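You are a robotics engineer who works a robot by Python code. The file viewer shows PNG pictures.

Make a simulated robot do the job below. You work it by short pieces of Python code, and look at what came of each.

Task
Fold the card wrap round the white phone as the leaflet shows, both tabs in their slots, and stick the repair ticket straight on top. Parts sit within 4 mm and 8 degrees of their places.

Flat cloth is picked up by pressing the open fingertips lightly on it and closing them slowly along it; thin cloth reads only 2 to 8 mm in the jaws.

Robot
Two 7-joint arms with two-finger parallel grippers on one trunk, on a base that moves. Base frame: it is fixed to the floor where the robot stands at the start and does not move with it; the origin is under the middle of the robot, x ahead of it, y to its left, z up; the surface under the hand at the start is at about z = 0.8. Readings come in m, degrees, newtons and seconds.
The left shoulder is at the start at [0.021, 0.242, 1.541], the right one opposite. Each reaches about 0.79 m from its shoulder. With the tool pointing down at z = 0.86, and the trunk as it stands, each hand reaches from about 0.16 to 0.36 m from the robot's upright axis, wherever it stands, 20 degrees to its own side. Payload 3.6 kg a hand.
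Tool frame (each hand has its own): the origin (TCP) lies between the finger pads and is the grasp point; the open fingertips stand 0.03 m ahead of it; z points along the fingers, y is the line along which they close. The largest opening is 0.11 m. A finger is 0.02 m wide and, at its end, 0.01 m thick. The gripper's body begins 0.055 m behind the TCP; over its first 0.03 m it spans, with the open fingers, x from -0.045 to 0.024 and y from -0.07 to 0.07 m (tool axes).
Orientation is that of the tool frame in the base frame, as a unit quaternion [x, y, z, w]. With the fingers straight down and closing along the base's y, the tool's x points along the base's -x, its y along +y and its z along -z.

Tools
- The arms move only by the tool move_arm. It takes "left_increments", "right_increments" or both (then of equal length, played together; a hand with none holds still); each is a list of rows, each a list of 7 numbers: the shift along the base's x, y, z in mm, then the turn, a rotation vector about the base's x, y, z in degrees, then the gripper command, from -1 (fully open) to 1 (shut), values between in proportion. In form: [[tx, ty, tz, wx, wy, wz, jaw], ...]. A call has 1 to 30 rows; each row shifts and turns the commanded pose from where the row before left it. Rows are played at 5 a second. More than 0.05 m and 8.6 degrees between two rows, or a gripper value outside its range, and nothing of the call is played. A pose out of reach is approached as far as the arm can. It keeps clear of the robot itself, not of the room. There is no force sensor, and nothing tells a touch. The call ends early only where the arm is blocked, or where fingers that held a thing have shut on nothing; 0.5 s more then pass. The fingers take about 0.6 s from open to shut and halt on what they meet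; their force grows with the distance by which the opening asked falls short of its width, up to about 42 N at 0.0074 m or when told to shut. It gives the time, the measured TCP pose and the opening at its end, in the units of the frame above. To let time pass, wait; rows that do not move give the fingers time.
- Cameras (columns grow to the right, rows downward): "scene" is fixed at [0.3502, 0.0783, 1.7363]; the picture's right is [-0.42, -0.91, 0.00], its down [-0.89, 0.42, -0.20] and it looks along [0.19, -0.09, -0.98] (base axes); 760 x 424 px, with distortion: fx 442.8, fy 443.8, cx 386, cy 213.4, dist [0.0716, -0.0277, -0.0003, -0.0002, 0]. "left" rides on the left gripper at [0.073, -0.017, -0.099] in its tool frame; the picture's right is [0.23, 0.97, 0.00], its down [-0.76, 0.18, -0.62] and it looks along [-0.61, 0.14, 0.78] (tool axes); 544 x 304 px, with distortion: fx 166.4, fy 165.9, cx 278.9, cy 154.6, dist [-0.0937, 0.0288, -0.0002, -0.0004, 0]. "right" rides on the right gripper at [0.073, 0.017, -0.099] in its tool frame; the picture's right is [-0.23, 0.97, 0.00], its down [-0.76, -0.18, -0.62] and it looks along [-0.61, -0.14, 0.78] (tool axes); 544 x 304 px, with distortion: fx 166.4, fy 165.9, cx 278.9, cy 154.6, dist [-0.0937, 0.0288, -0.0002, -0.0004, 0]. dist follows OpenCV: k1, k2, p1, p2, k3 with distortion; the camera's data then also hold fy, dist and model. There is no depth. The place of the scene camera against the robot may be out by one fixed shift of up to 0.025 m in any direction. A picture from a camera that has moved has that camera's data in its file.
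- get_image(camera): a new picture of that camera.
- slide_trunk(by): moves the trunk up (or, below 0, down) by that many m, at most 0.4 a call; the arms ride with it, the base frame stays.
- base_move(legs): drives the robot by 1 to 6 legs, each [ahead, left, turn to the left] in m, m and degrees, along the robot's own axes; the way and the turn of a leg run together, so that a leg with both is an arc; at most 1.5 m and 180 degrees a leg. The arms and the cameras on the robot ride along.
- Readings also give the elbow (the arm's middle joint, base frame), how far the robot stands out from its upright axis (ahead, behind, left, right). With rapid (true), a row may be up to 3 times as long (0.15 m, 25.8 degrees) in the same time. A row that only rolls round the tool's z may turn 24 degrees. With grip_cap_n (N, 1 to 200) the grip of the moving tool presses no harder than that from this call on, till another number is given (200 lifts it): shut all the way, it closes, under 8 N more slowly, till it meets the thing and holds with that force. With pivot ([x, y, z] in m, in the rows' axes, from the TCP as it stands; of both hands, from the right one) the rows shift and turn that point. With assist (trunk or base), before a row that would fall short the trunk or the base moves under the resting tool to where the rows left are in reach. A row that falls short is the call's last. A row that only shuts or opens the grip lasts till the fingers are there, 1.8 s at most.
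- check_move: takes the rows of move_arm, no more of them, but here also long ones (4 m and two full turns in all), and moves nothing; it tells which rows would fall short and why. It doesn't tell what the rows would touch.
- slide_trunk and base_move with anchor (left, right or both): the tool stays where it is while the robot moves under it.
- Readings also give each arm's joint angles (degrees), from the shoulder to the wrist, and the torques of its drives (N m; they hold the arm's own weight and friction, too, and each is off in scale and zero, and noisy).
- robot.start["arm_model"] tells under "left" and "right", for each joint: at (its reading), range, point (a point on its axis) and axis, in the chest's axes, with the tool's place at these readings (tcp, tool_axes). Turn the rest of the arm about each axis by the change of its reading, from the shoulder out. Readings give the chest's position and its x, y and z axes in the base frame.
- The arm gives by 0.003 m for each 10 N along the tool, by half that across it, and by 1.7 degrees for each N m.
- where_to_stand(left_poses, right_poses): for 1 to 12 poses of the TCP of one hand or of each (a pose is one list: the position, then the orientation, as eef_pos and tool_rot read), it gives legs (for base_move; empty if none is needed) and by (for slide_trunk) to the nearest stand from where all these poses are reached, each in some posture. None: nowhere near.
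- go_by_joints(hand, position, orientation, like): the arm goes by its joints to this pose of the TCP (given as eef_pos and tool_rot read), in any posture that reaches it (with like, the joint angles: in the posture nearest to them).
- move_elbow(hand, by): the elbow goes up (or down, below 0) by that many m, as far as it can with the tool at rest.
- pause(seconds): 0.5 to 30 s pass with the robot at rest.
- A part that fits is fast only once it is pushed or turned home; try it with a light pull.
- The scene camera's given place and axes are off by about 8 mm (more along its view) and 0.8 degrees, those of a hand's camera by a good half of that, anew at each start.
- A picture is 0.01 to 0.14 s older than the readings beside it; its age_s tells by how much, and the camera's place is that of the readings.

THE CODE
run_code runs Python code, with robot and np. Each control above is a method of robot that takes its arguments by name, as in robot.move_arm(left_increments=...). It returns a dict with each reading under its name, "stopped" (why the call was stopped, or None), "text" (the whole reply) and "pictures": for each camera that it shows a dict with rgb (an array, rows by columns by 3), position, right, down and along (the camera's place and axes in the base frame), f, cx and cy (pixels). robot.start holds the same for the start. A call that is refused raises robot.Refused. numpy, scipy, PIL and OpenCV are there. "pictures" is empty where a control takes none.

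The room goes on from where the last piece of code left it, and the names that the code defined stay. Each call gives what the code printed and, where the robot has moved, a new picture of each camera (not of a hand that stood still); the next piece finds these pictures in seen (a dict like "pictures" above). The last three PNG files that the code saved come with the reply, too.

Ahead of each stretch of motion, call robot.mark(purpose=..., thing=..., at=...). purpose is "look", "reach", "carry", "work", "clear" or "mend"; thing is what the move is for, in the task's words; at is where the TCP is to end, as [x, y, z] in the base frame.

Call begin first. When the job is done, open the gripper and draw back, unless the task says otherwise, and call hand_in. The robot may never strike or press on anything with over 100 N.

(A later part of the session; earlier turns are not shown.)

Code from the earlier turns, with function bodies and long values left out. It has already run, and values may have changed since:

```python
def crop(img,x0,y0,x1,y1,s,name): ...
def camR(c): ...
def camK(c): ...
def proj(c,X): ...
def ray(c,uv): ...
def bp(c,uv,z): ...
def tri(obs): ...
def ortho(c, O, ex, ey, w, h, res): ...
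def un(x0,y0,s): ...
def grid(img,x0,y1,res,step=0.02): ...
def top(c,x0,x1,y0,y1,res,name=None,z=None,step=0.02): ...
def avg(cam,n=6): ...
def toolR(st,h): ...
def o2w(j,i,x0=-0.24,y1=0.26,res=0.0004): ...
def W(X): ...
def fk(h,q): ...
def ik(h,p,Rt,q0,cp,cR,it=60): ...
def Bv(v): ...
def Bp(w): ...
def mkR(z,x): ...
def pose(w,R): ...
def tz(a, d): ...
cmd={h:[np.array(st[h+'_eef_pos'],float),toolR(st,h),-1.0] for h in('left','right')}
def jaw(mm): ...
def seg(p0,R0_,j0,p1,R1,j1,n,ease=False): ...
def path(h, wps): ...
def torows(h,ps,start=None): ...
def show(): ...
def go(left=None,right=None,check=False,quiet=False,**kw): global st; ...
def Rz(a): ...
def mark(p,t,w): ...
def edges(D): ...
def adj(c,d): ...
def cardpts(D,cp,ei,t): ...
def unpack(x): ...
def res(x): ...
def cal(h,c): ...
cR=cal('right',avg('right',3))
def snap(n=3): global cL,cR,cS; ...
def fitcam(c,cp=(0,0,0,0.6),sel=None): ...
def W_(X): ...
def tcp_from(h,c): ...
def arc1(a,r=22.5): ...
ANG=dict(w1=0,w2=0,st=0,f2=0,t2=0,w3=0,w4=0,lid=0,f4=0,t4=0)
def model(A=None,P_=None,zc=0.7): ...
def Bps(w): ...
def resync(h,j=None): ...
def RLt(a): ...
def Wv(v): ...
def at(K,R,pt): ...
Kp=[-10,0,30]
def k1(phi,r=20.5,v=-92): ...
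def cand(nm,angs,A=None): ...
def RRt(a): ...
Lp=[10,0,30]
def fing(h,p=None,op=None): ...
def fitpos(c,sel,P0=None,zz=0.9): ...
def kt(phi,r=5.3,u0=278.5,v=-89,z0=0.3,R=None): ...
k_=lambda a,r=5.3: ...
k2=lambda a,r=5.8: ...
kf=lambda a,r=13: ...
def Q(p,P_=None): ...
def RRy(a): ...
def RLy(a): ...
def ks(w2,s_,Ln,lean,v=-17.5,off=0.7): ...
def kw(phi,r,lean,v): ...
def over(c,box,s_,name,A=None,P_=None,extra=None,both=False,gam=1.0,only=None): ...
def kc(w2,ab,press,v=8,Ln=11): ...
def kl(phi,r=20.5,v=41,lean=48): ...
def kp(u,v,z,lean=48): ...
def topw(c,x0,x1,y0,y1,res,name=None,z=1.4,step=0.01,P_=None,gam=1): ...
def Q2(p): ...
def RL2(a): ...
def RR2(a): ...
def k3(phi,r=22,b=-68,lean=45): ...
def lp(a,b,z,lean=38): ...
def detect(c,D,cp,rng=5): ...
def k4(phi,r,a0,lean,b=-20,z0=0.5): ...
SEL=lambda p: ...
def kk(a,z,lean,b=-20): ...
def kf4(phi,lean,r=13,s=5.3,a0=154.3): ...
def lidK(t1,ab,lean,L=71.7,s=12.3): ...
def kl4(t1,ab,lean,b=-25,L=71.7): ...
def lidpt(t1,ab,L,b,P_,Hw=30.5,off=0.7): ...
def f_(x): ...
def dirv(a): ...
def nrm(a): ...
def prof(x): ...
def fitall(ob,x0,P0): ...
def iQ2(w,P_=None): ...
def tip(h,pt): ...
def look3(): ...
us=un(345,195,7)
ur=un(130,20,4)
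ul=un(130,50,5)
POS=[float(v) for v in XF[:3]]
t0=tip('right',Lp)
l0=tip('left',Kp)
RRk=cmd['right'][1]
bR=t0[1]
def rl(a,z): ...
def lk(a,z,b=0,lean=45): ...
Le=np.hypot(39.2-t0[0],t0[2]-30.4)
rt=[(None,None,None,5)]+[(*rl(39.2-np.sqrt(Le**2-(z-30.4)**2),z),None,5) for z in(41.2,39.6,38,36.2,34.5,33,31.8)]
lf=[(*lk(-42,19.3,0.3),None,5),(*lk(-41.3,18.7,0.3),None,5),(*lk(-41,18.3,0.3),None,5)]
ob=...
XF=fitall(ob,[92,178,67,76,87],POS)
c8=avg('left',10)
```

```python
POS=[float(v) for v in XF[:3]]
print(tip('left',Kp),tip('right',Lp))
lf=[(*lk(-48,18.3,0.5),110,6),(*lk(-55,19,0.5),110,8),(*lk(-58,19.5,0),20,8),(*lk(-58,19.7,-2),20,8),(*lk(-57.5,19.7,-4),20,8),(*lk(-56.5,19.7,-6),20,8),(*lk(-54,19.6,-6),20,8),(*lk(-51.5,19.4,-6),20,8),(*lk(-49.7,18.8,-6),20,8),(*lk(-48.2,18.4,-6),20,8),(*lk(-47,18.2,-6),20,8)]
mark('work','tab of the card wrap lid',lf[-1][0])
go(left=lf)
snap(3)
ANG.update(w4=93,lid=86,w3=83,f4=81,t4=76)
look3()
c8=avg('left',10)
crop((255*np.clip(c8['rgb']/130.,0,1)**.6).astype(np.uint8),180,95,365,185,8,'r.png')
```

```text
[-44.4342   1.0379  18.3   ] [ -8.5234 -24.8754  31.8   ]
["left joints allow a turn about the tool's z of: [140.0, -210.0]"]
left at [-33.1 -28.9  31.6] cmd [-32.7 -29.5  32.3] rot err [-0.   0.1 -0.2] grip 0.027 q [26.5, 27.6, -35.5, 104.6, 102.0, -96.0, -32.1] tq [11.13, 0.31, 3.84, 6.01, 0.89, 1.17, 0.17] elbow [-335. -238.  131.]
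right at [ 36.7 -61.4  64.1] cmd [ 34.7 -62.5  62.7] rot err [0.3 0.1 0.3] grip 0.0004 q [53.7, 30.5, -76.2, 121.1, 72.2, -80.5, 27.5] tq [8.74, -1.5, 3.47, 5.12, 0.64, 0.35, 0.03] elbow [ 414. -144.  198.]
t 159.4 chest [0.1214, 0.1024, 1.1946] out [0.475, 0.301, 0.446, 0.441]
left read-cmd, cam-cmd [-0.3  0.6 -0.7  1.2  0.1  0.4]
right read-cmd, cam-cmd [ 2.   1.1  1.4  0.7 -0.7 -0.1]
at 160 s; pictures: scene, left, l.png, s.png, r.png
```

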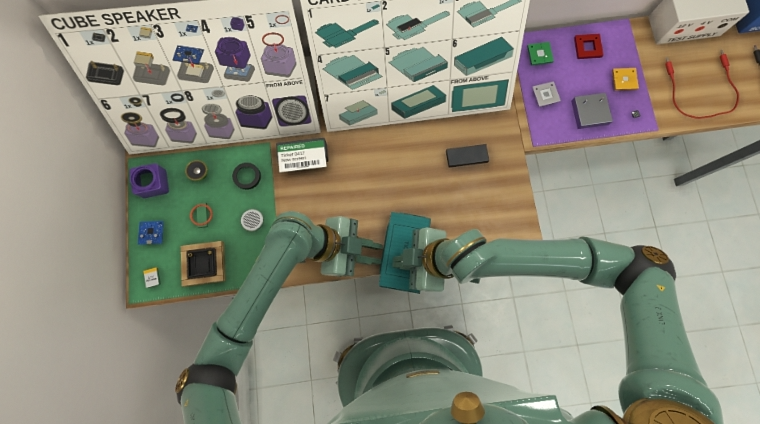

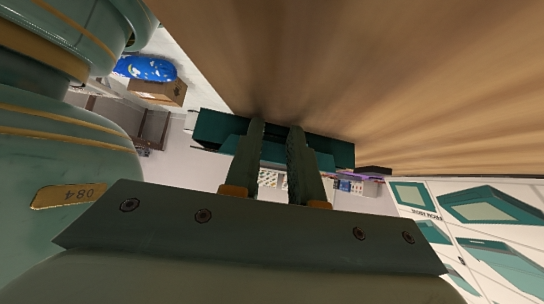

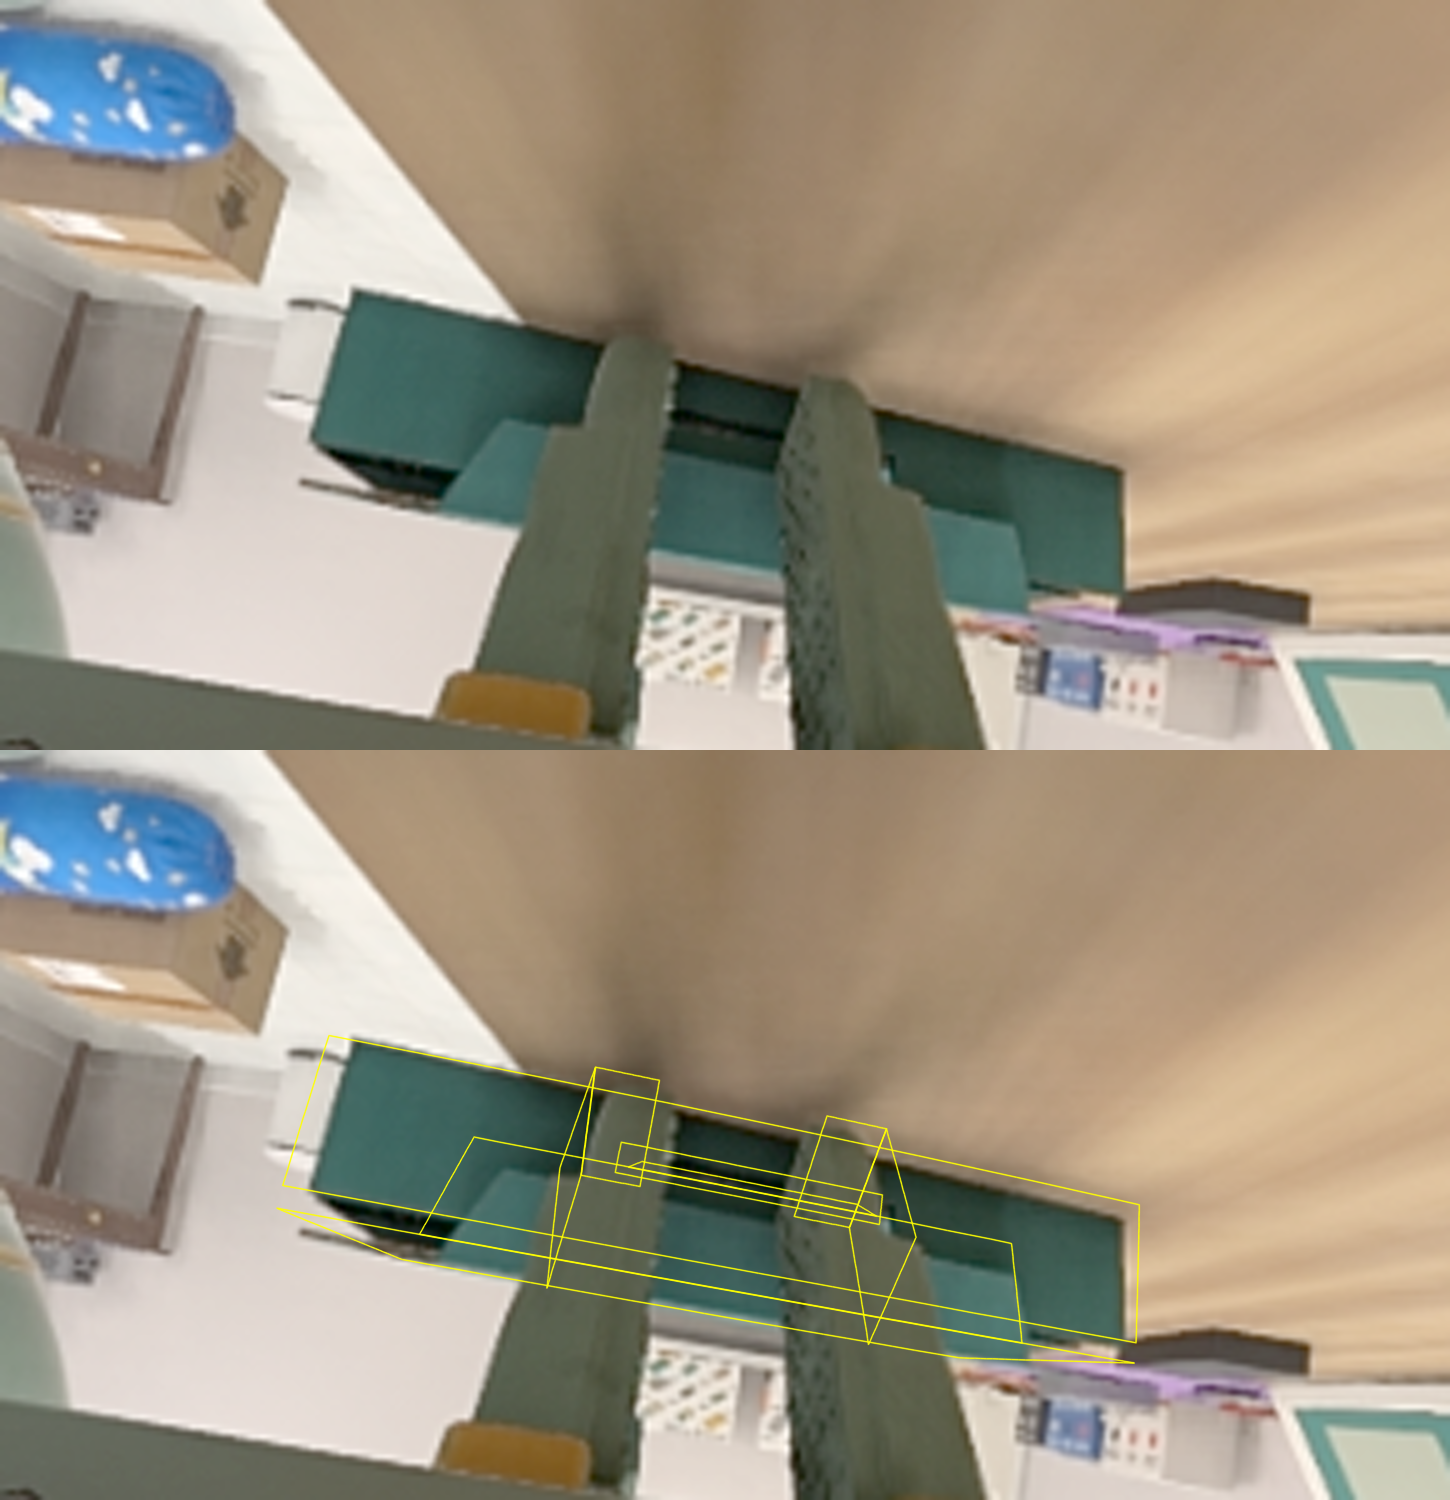

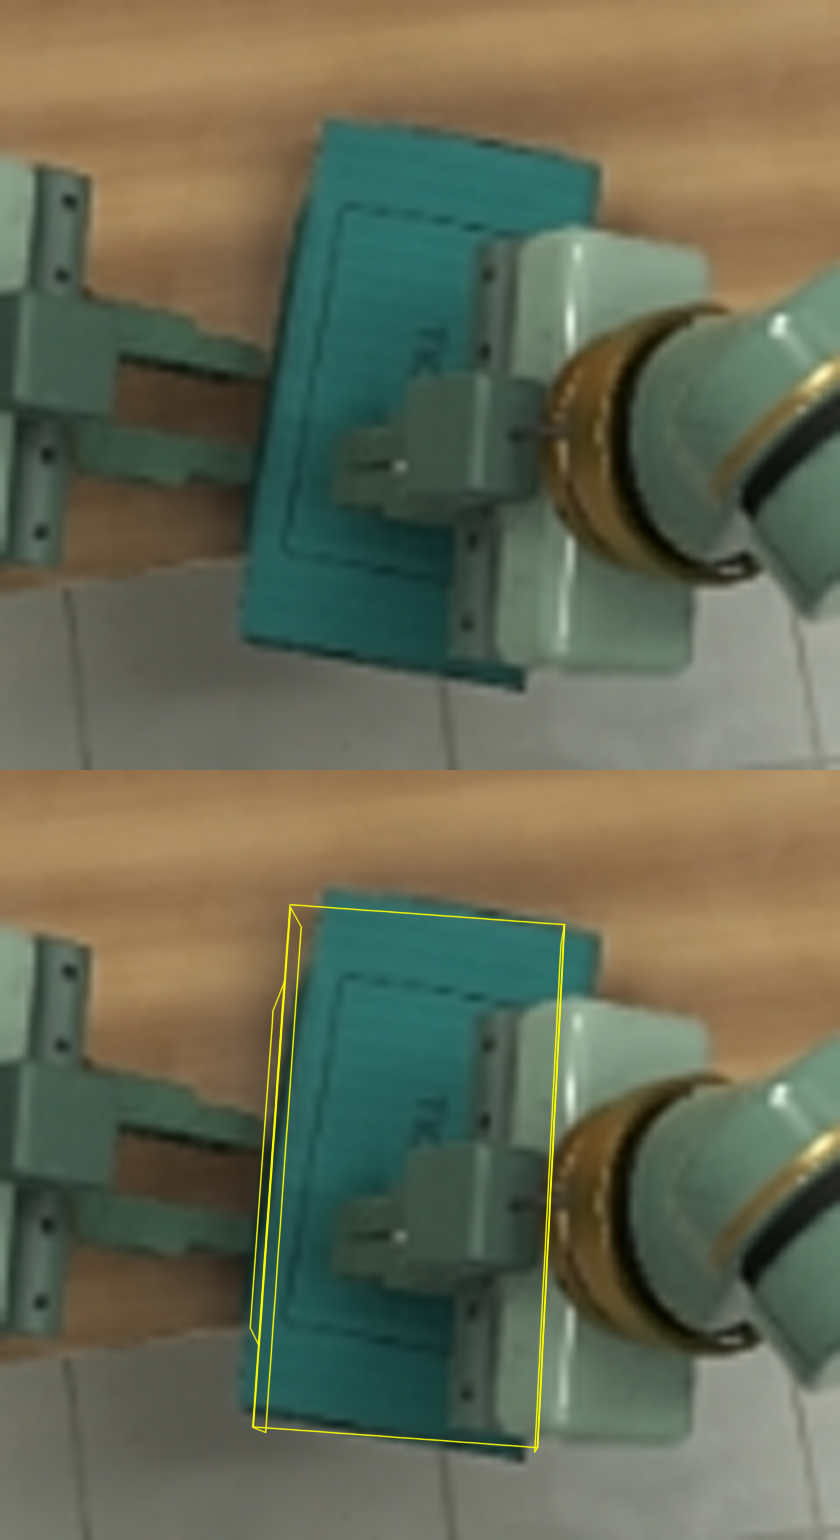

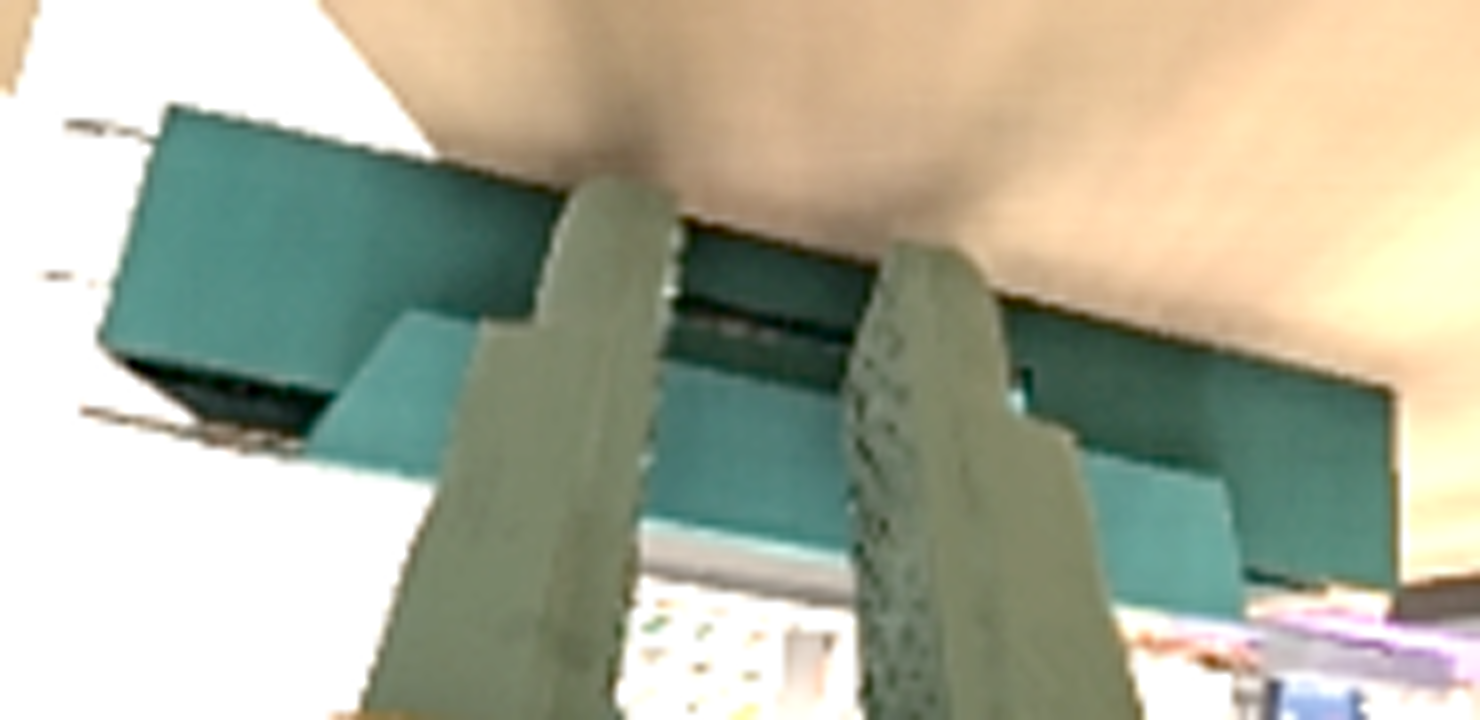

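```python
st2=robot.get_image(camera='left');print(st2.get('left_grip_width'),st2['text'][:300])
over(cR,(130,20,390,190),4,'r.png',extra=fing('right'),both=True,gam=.7,only=['w4','lid'])
crop((255*np.clip(c8['rgb']/110.,0,1)**.6).astype(np.uint8),250,115,345,178,16,'l.png')
```

```text
None taken
at 160 s; pictures: r.png, l.png
```

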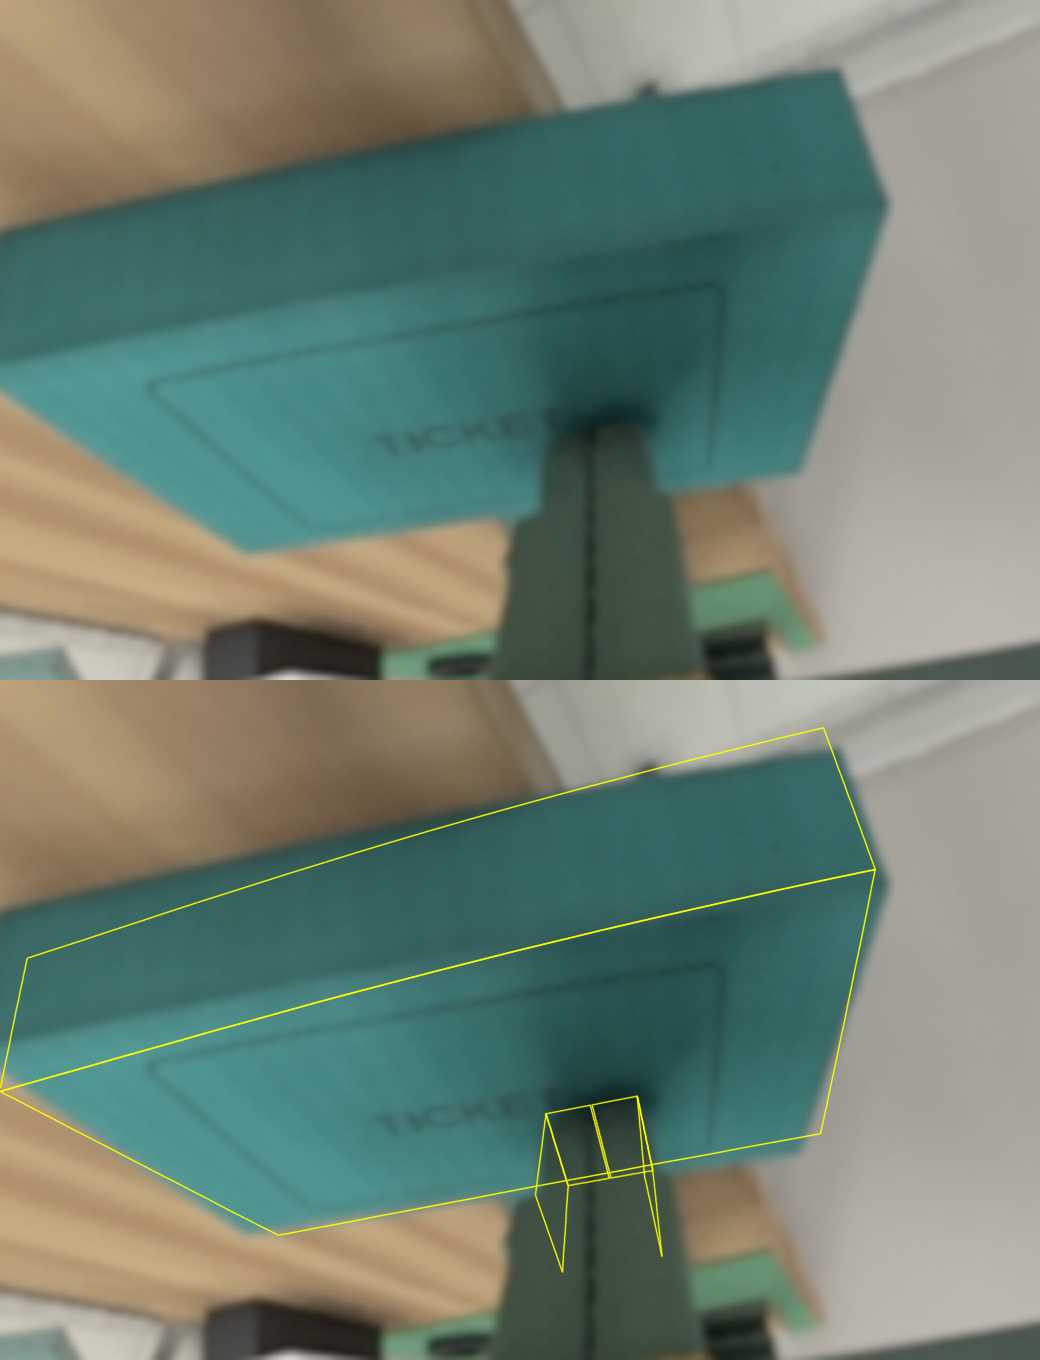

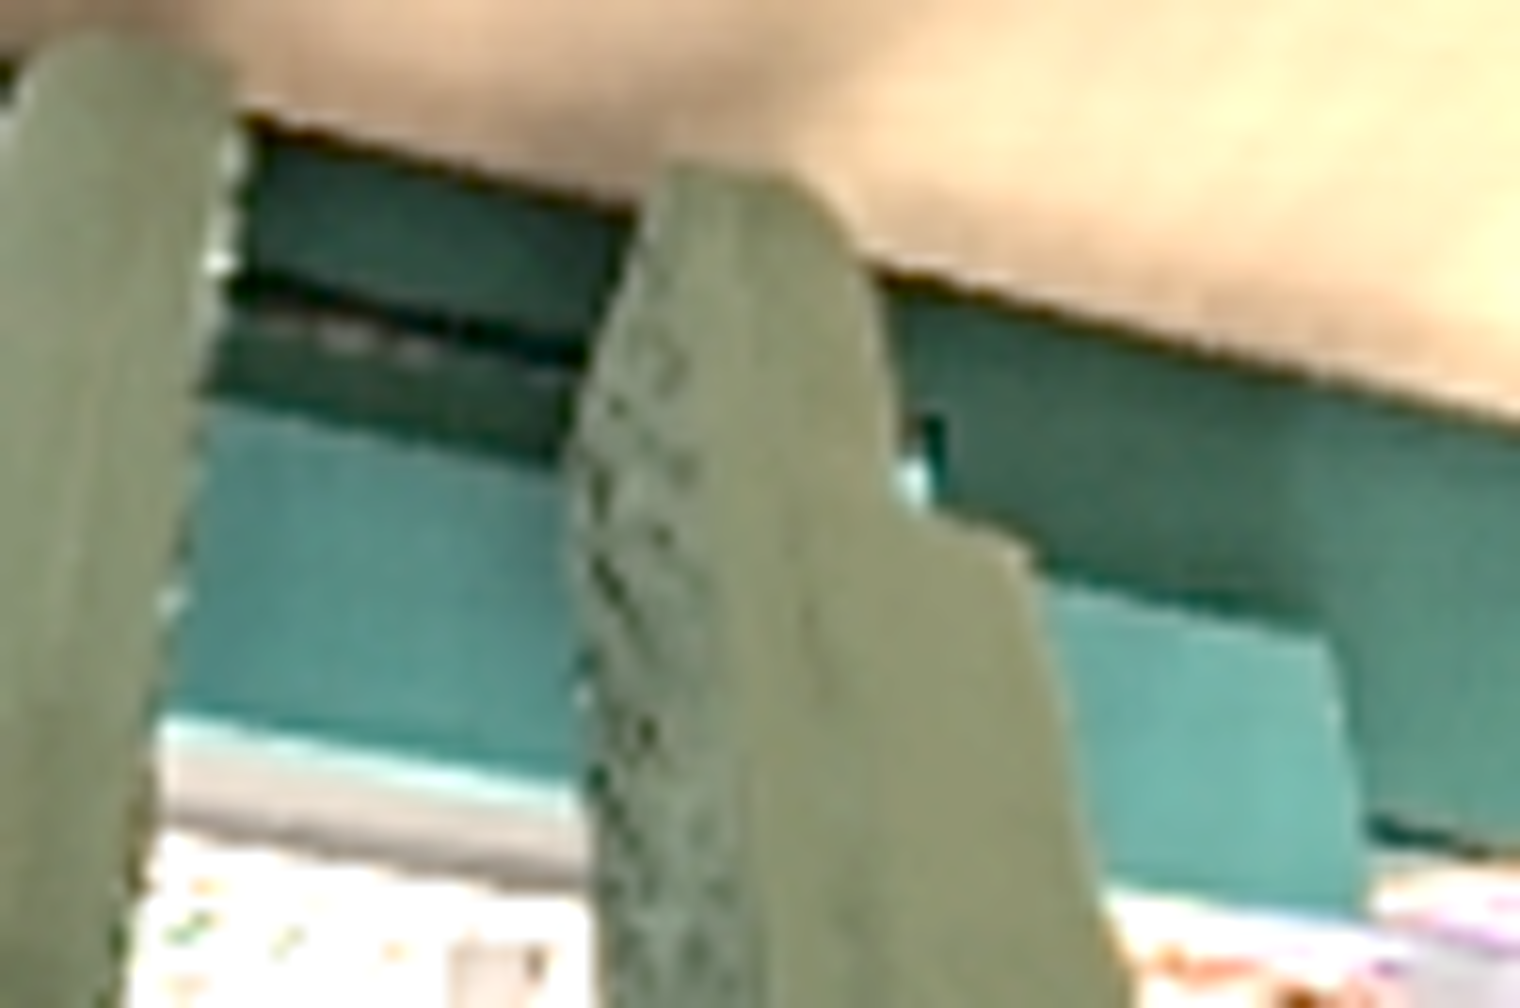

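```python
u8=un(180,95,8)
ob=[(cS,us(326,120),'E',77.6),(cS,us(239,638),'E',-77.6),(cS,us(602,168),'H',77.6),(cS,us(524,693),'B',-77.6),
(cR,ur(840,68),'B',-77.6),(cR,ur(890,203),'H',-77.6),(cR,ur(245,554),'E',77.6),(cR,ur(802,472),'E',-77.6),
(cL,u8(168,103),'B3',-77.6),(cL,u8(1395,390),'B3',77.6),(cL,u8(99,341),'W',-77.6),(cL,u8(1398,592),'W',77.6),(cL,u8(80,411),'E',-77.6),(cL,u8(406,310),'F',-48.5),(cL,u8(1223,479),'F',48.5),(cL,u8(301,456),'E',-54),(cL,u8(1244,620),'E',54),(cL,u8(1031,392),'S',24.2)]
XF=fitall(ob,[92,178,70,76,85],[44,-38,-106])
POS=[float(v) for v in XF[:3]]
print(tip('left',[-10,15,30]),tip('left',[-10,-15,30]),tip('right',Lp))
```

```text
POS [  46.2   -38.88 -106.85] w4,ab,f,t,w3 [ 92.7 176.8  83.   76.   80. ] len [29.7 83.6 16.6  7.5] cam [ 1.   0.5  0.5 -1.7  0.  -0.6]
[-0.1  0.1 -0.  -0.1  0.   0.2 -0.1 -0.3 -0.2 -0.8  0.   0.3  0.1  0.3 -0.1  0.5 -0.1 -1.   0.5 -0.1 -0.6  0.2  0.2  0.8 -0.1 -0.1 -0.5 -0.6 -0.1  0.1  1.9
 -0.2 -1.3  0.5 -0.1  0.5]
{'B': array([41.1,  0.1]), 'H': array([39.5, 30.8]), 'E': array([-45.1,  35.5]), 'F': array([-47.4,  18.6]), 'T': array([-40.5,  15.6]), 'W': array([-45.4,  28.5]), 'S': array([-42.6,  12.6]), 'B3': array([-41.1,   0.1]), 'Hc': array([39.1, 30.4]), 'Ec': array([-44.4,  35. ])}
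[-51.5203   3.7311  18.2   ] [-48.6713 -26.1333  18.2   ] [ -9.996  -26.4322  31.8   ]
at 160 s; pictures: none, as the robot has not moved
```

```python
def dmv(h,da,db,dz): return W(cmd[h][0])+Rz(POS[2]+90)@np.array([da,db,dz],float)
rt=[(dmv('right',0,0,-2.7),None,None,0.6)]
lf=[(dmv('left',0.8,0,-2.4),None,None,0.6)]
mark('work','tab of the card wrap lid',lf[-1][0])
go(left=lf,right=rt)
snap(3)
ANG.update(w4=92.5,lid=88,w3=83,f4=81,t4=76)
look3()
c8=avg('left',10)
crop((255*np.clip(c8['rgb']/130.,0,1)**.6).astype(np.uint8),180,95,365,185,8,'l.png')
```

```text
["left joints allow a turn about the tool's z of: [140.0, -210.0]", "right joints allow a turn about the tool's z of: [150.0, -270.0]"]
left at [-32.4 -28.5  30.1] cmd [-32.  -29.7  29.9] rot err [-0.1  0.1 -0.1] grip 0.0198 q [26.6, 27.4, -35.7, 104.2, 101.8, -95.9, -32.4] tq [10.05, 1.97, 4.02, 5.41, 0.67, 0.78, 0.05] elbow [-331. -234.  128.]
right at [ 35.7 -61.9  60.6] cmd [ 34.7 -62.5  60. ] rot err [0.2 0.3 0.2] grip 0.0004 q [53.3, 30.5, -76.4, 120.9, 71.8, -80.2, 27.2] tq [9.23, -1.25, 4.38, 4.73, 0.35, 0.39, 0.01] elbow [ 415. -146.  198.]
t 161.4 chest [0.1213, 0.1023, 1.1946] out [0.475, 0.301, 0.445, 0.441]
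left read-cmd, cam-cmd [-0.4  1.2  0.2 -1.8 -0.4  0.5]
right read-cmd, cam-cmd [1.  0.6 0.6 0.9 0.  1.9]
at 161 s; pictures: scene, right, r.png, s.png, l.png
```

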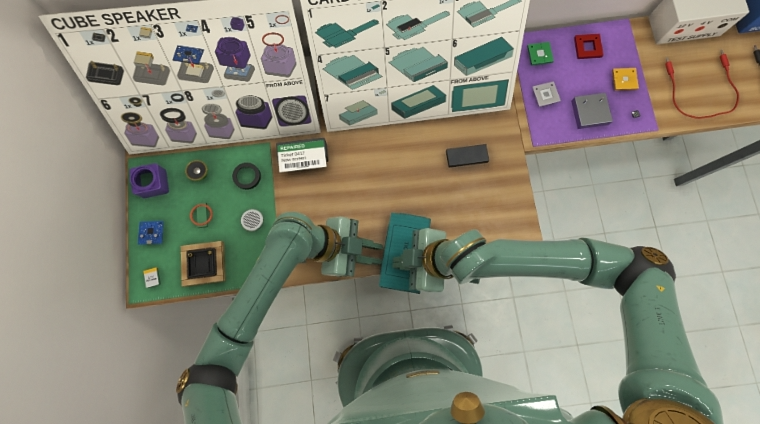

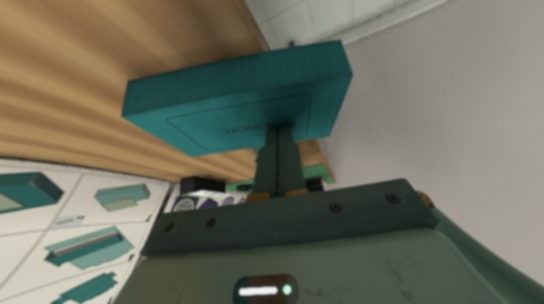

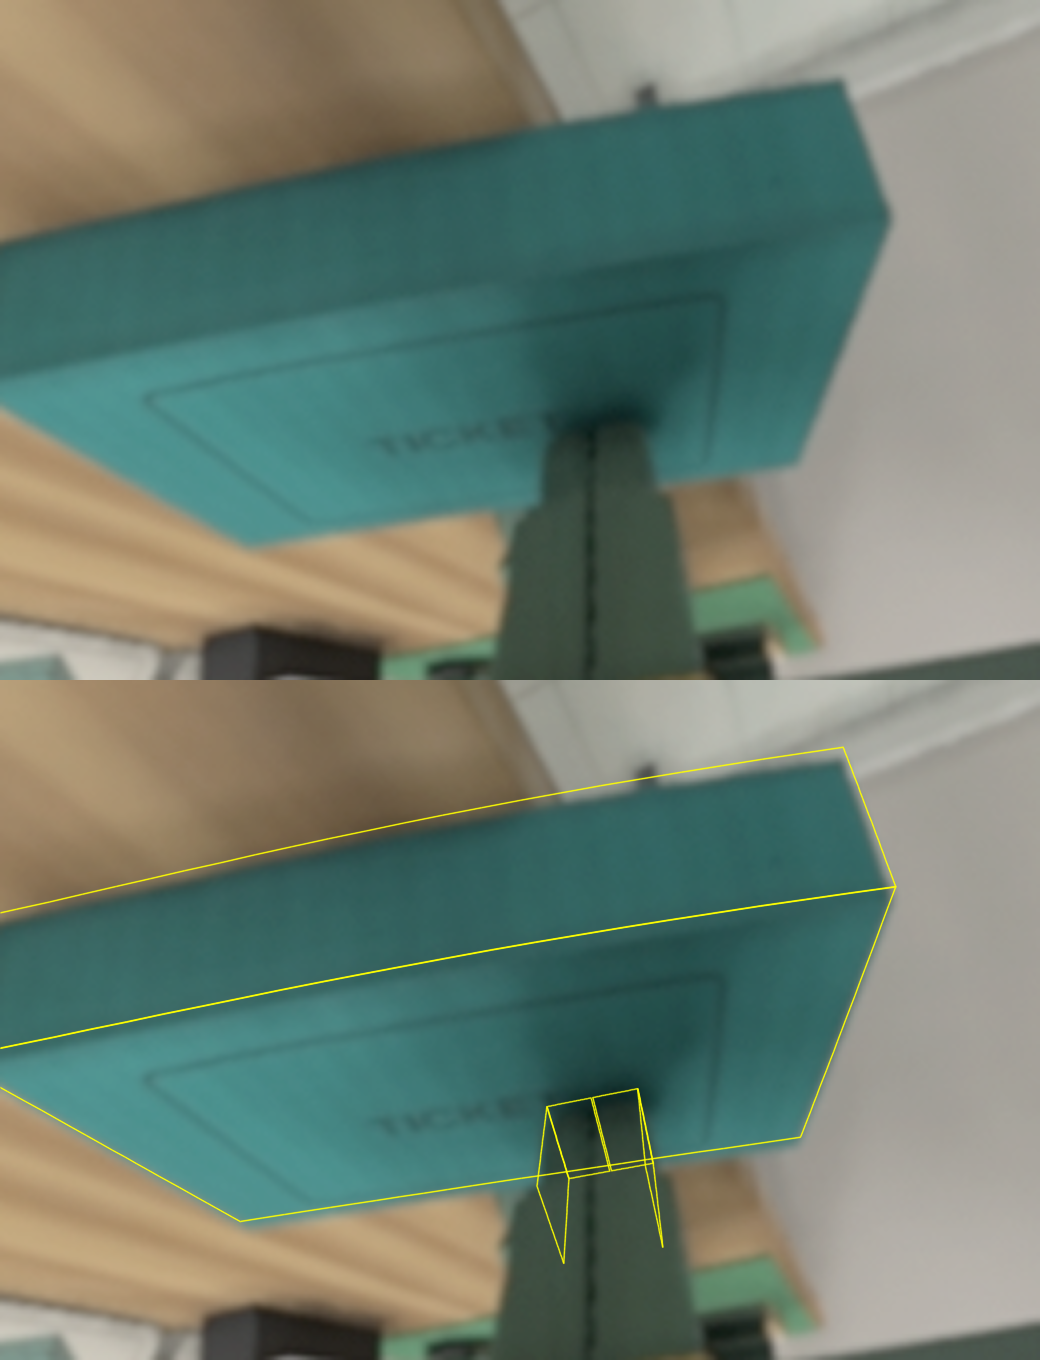

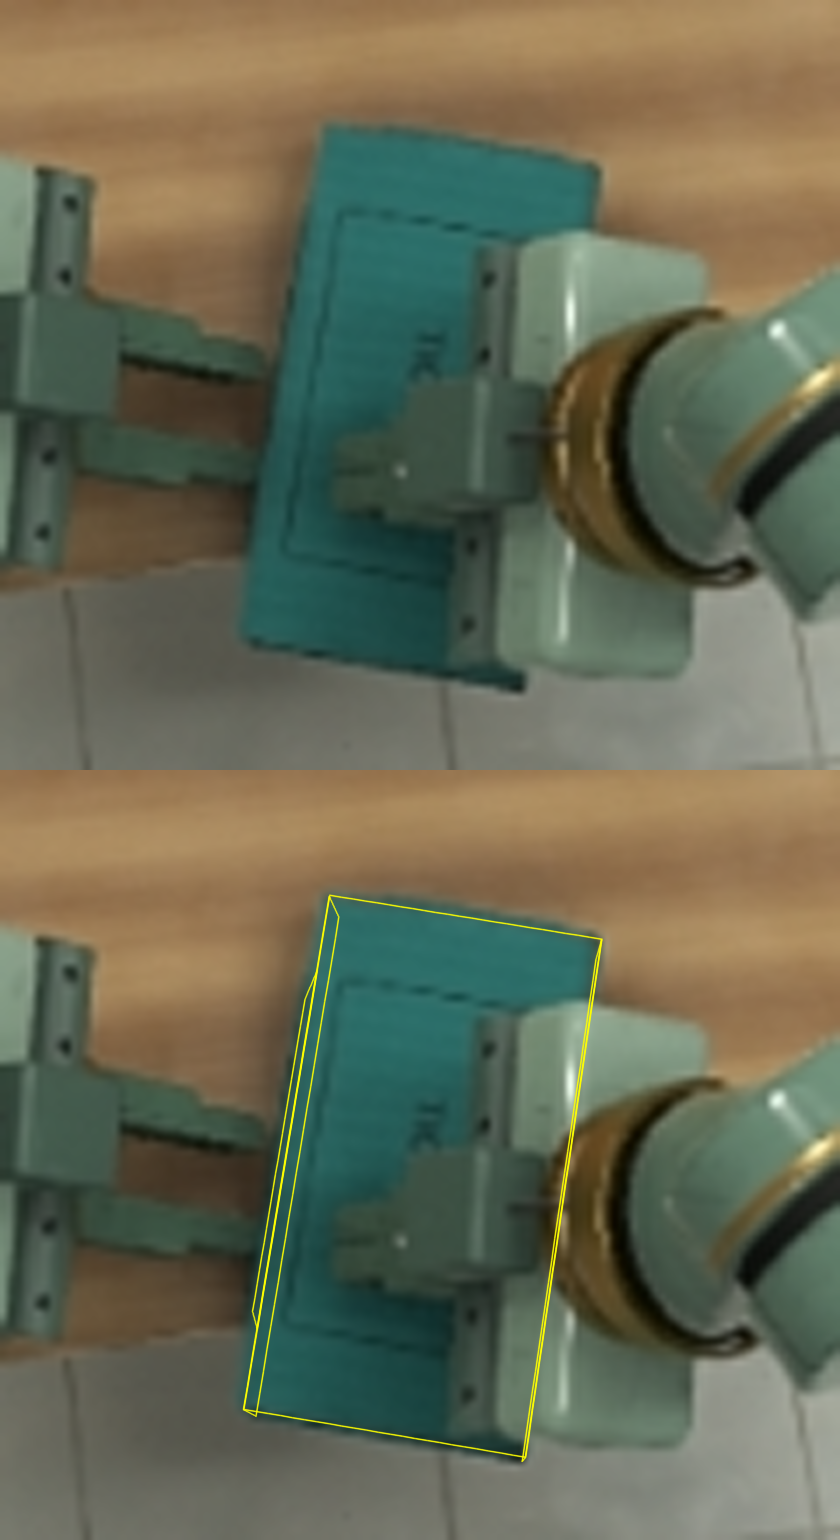

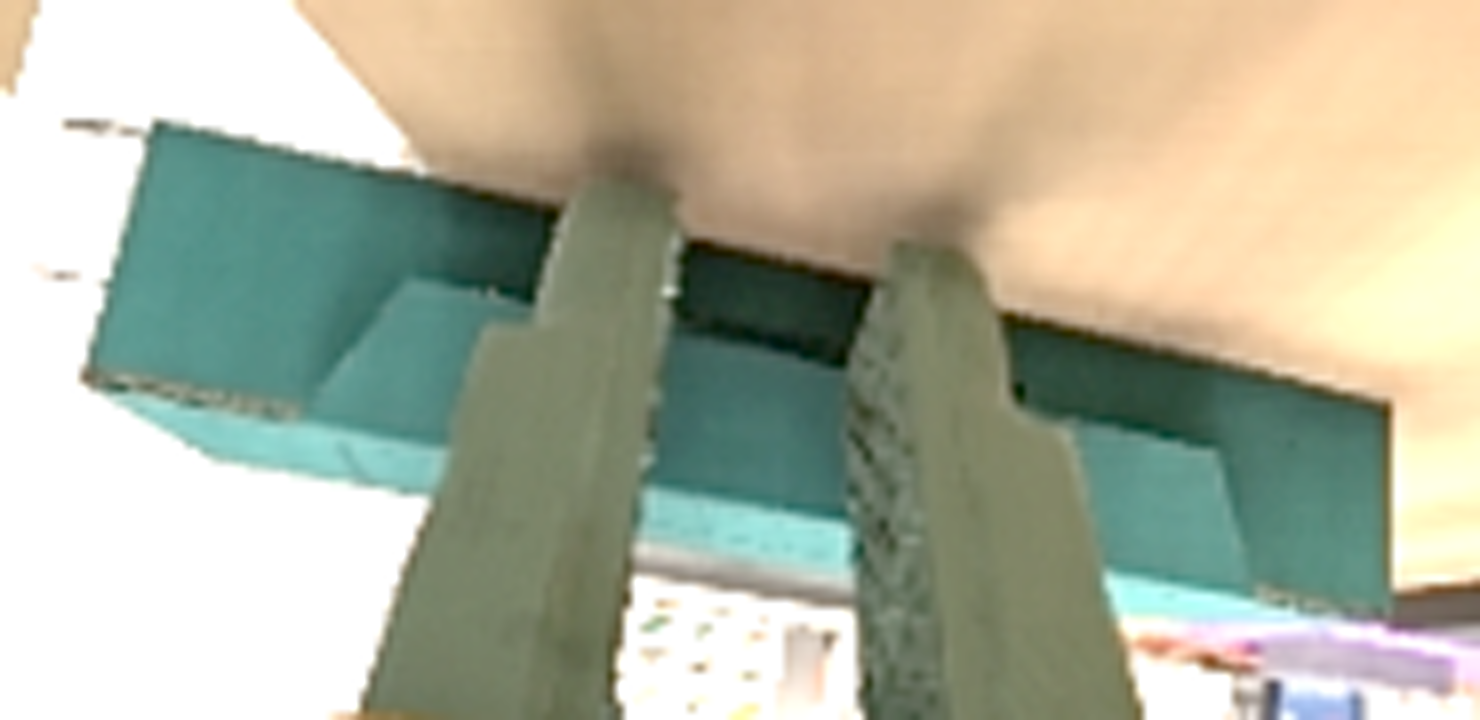

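```python
rt=[(dmv('right',0.3,0,-0.6),None,None,1),(dmv('right',1.0,0,-0.7),None,None,0.2)]
lf=[(None,None,None,1),(dmv('left',5.2,0,-0.1),None,None,0.9)]
go(left=lf,right=rt)
snap(3)
ANG.update(w4=90.5,lid=90,w3=89,f4=90,t4=76)
look3()
over(cR,(110,20,370,190),4,'r.png',both=True,gam=.7,only=['w4','lid'])
c8=avg('left',10)
crop((255*np.clip(c8['rgb']/130.,0,1)**.6).astype(np.uint8),180,95,365,185,8,'l.png')
```

```text
["left joints allow a turn about the tool's z of: [140.0, -210.0]", "right joints allow a turn about the tool's z of: [160.0, -270.0]"]
left at [-30.5 -30.4  30.7] cmd [-27.  -31.2  29.8] rot err [ 0.2  0.4 -0.1] grip 0.0198 q [26.7, 27.2, -36.1, 104.4, 101.3, -95.9, -31.9] tq [8.49, -1.11, 2.05, 6.46, 1.1, 1.27, 0.17] elbow [-331. -229.  128.]
right at [ 36.1 -62.1  60.4] cmd [ 35.7 -62.8  59.3] rot err [0.2 0.3 0.2] grip 0.0004 q [53.2, 30.6, -76.4, 120.9, 71.9, -80.1, 27.0] tq [9.72, -1.08, 3.62, 4.19, 0.25, 0.24, 0.06] elbow [ 415. -146.  198.]
t 163.1 chest [0.1213, 0.1027, 1.1946] out [0.474, 0.301, 0.445, 0.441]
left read-cmd, cam-cmd [-3.5  0.8  0.9 -3.3 -0.1  1. ]
right read-cmd, cam-cmd [0.4 0.6 1.1 0.3 0.2 2.5]
at 163 s; pictures: scene, s.png, r.png, l.png
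```

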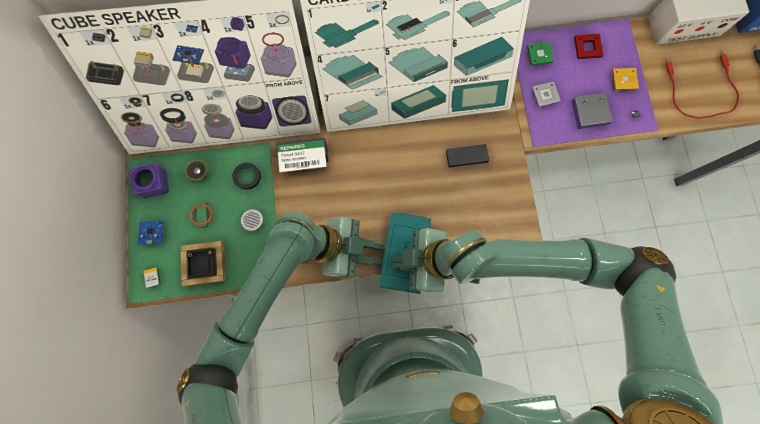

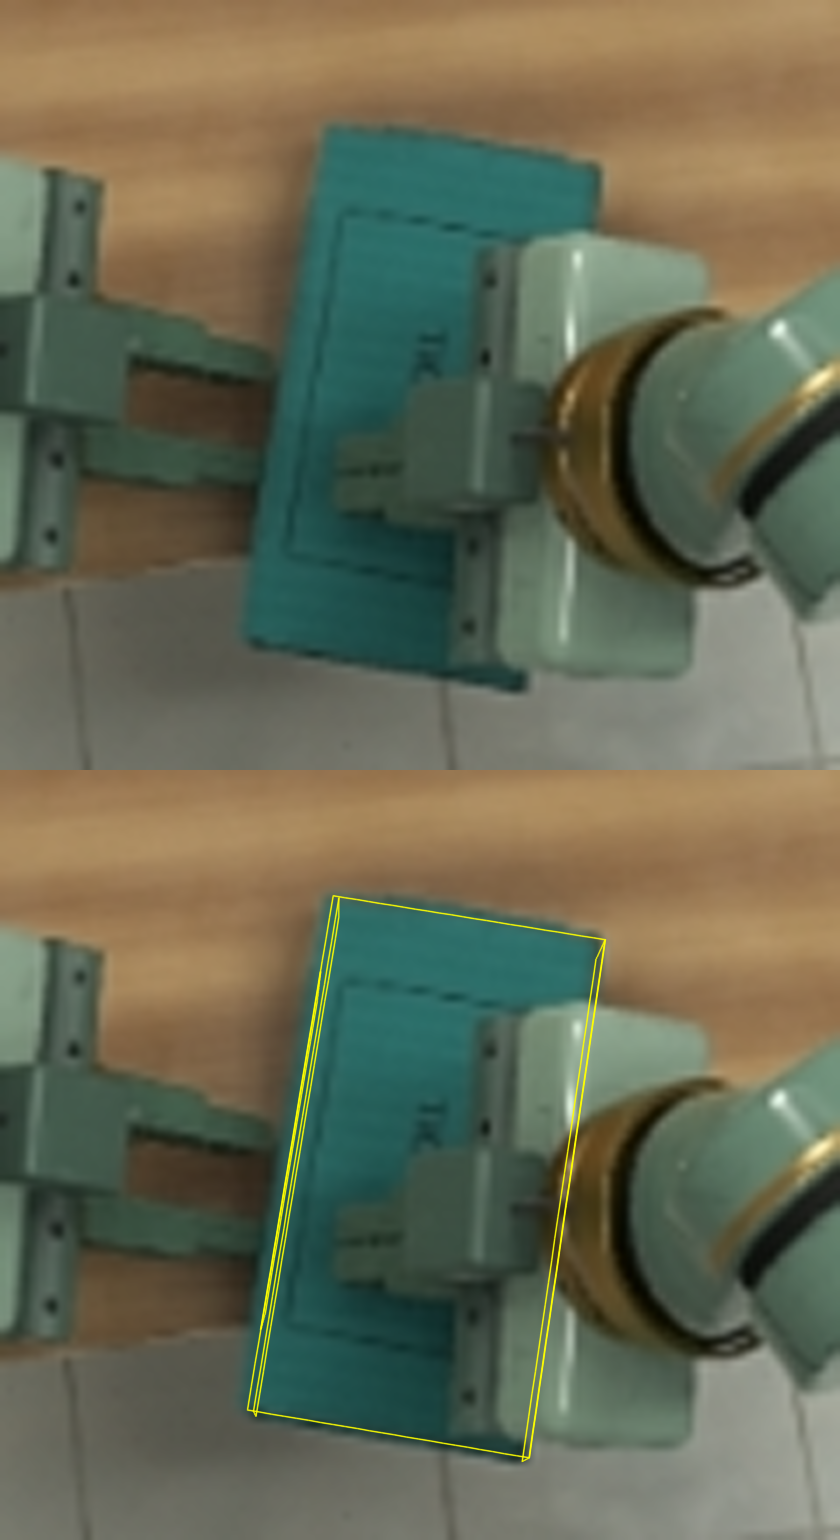

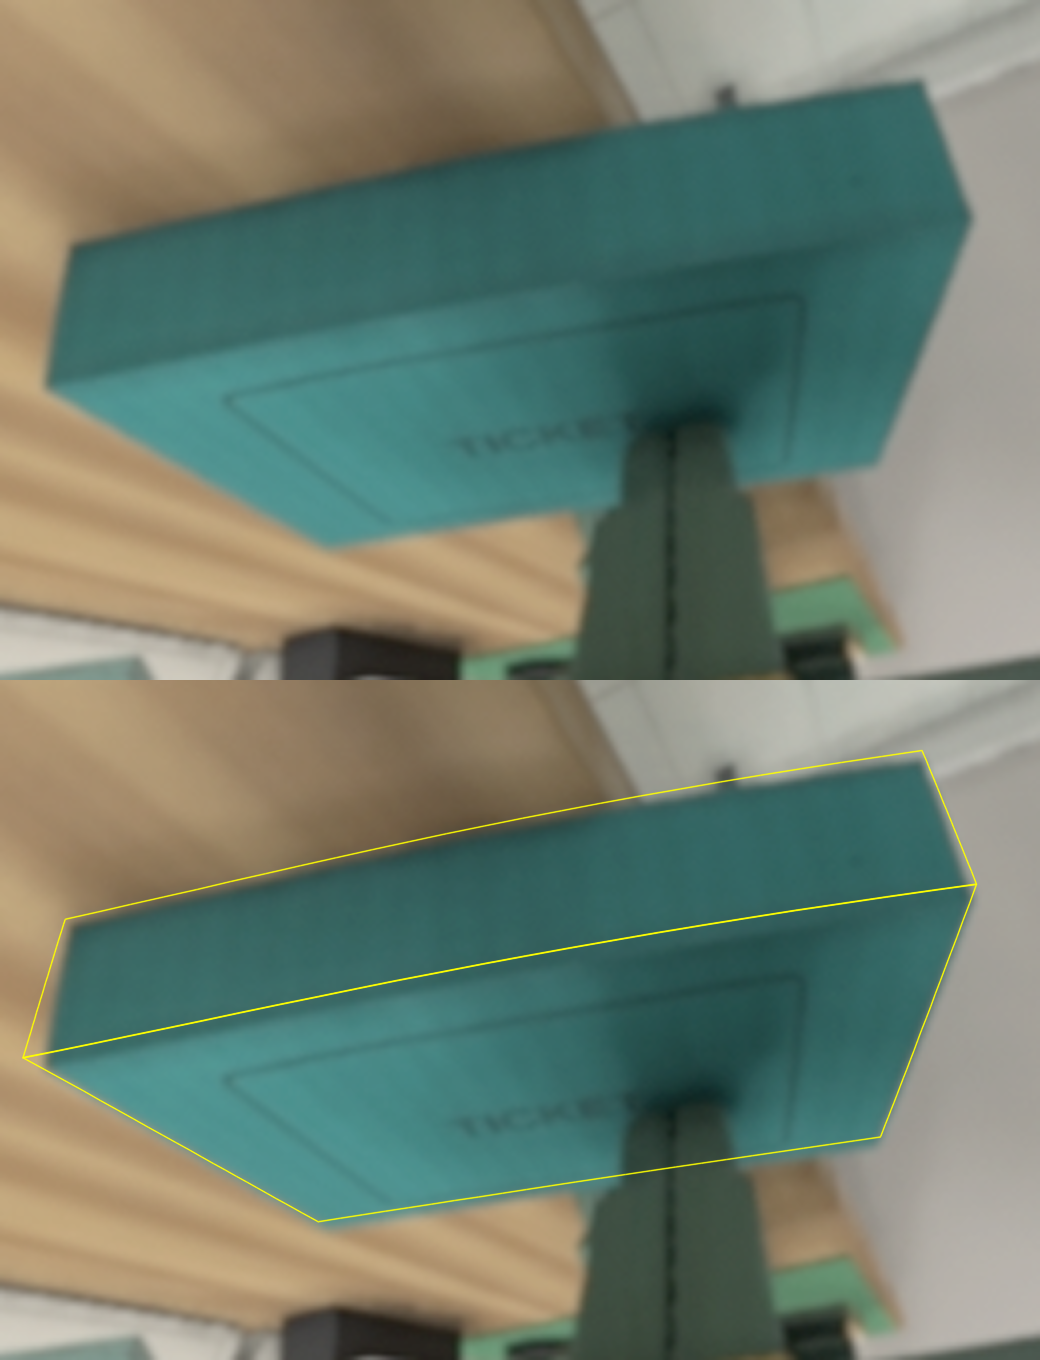

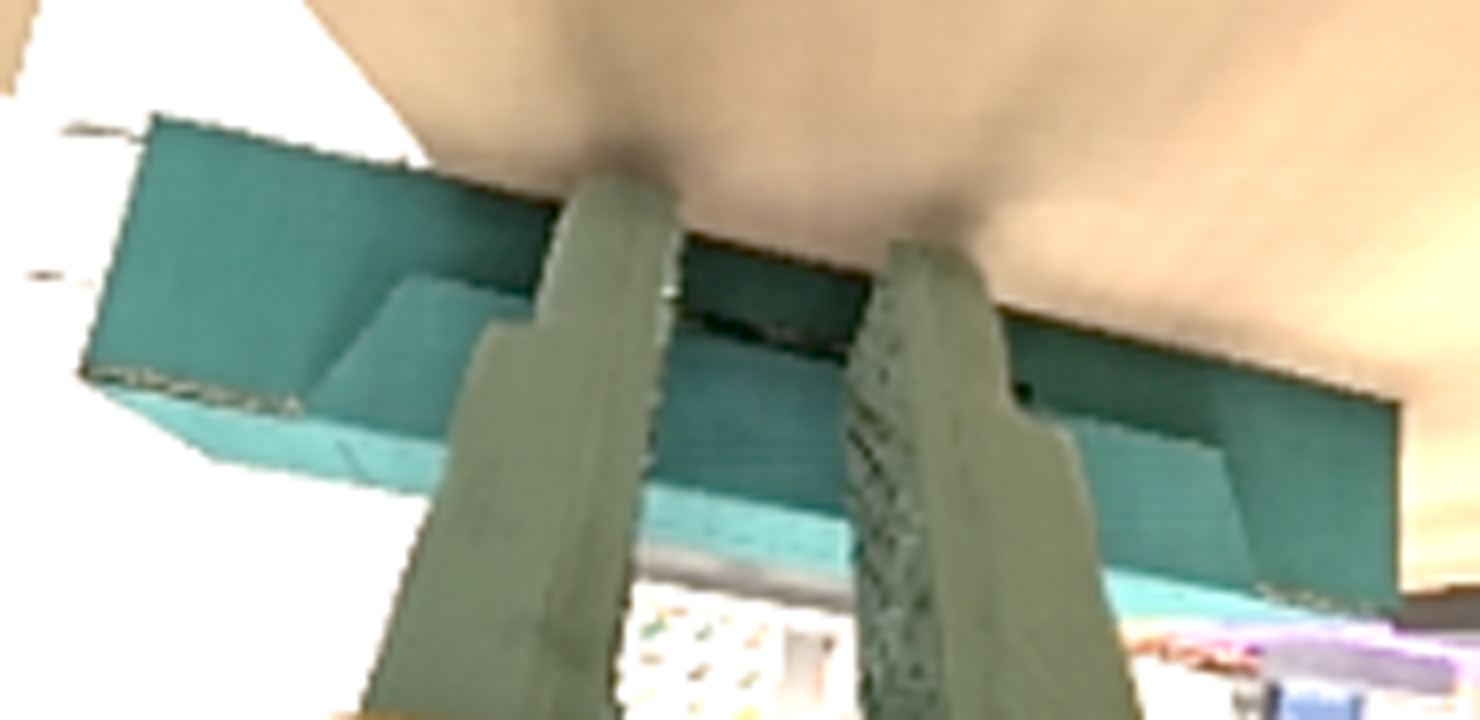

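```python
lf=[(dmv('left',-5,0,0.5),None,None,3),(dmv('left',-12,0,3),None,60,8),(dmv('left',-22,0,8),None,60,12)]
mark('clear','tab of the card wrap lid',lf[-1][0])
go(left=lf)
snap(3)
look3()
c8=avg('left',10)
crop((255*np.clip(c8['rgb']/130.,0,1)**.6).astype(np.uint8),180,90,365,180,8,'r.png')
```

```text
["left joints allow a turn about the tool's z of: [140.0, -210.0]"]
left at [-49.3 -24.9  39.9] cmd [-48.  -24.9  37.8] rot err [-0.1  0.1 -0.1] grip 0.0599 q [26.7, 29.3, -33.8, 104.8, 104.7, -97.5, -32.4] tq [9.29, 2.59, 4.0, 5.13, 0.54, 0.64, 0.07] elbow [-342. -234.  136.]
right at [ 36.2 -62.2  60.5] cmd [ 35.7 -62.8  59.3] rot err [0.3 0.4 0.2] grip 0.0004 q [53.2, 30.6, -76.4, 120.9, 71.9, -80.0, 27.0] tq [9.19, -1.12, 4.09, 4.01, 0.17, 0.14, 0.02] elbow [ 415. -146.  198.]
t 164.4 chest [0.121, 0.1022, 1.1947] out [0.479, 0.301, 0.456, 0.442]
left read-cmd, cam-cmd [-1.3  0.   2.1 -0.9 -0.2  1.5]
right read-cmd, cam-cmd [0.5 0.6 1.2 0.5 0.2 2.6]
at 164 s; pictures: scene, left, l.png, s.png, r.png
```

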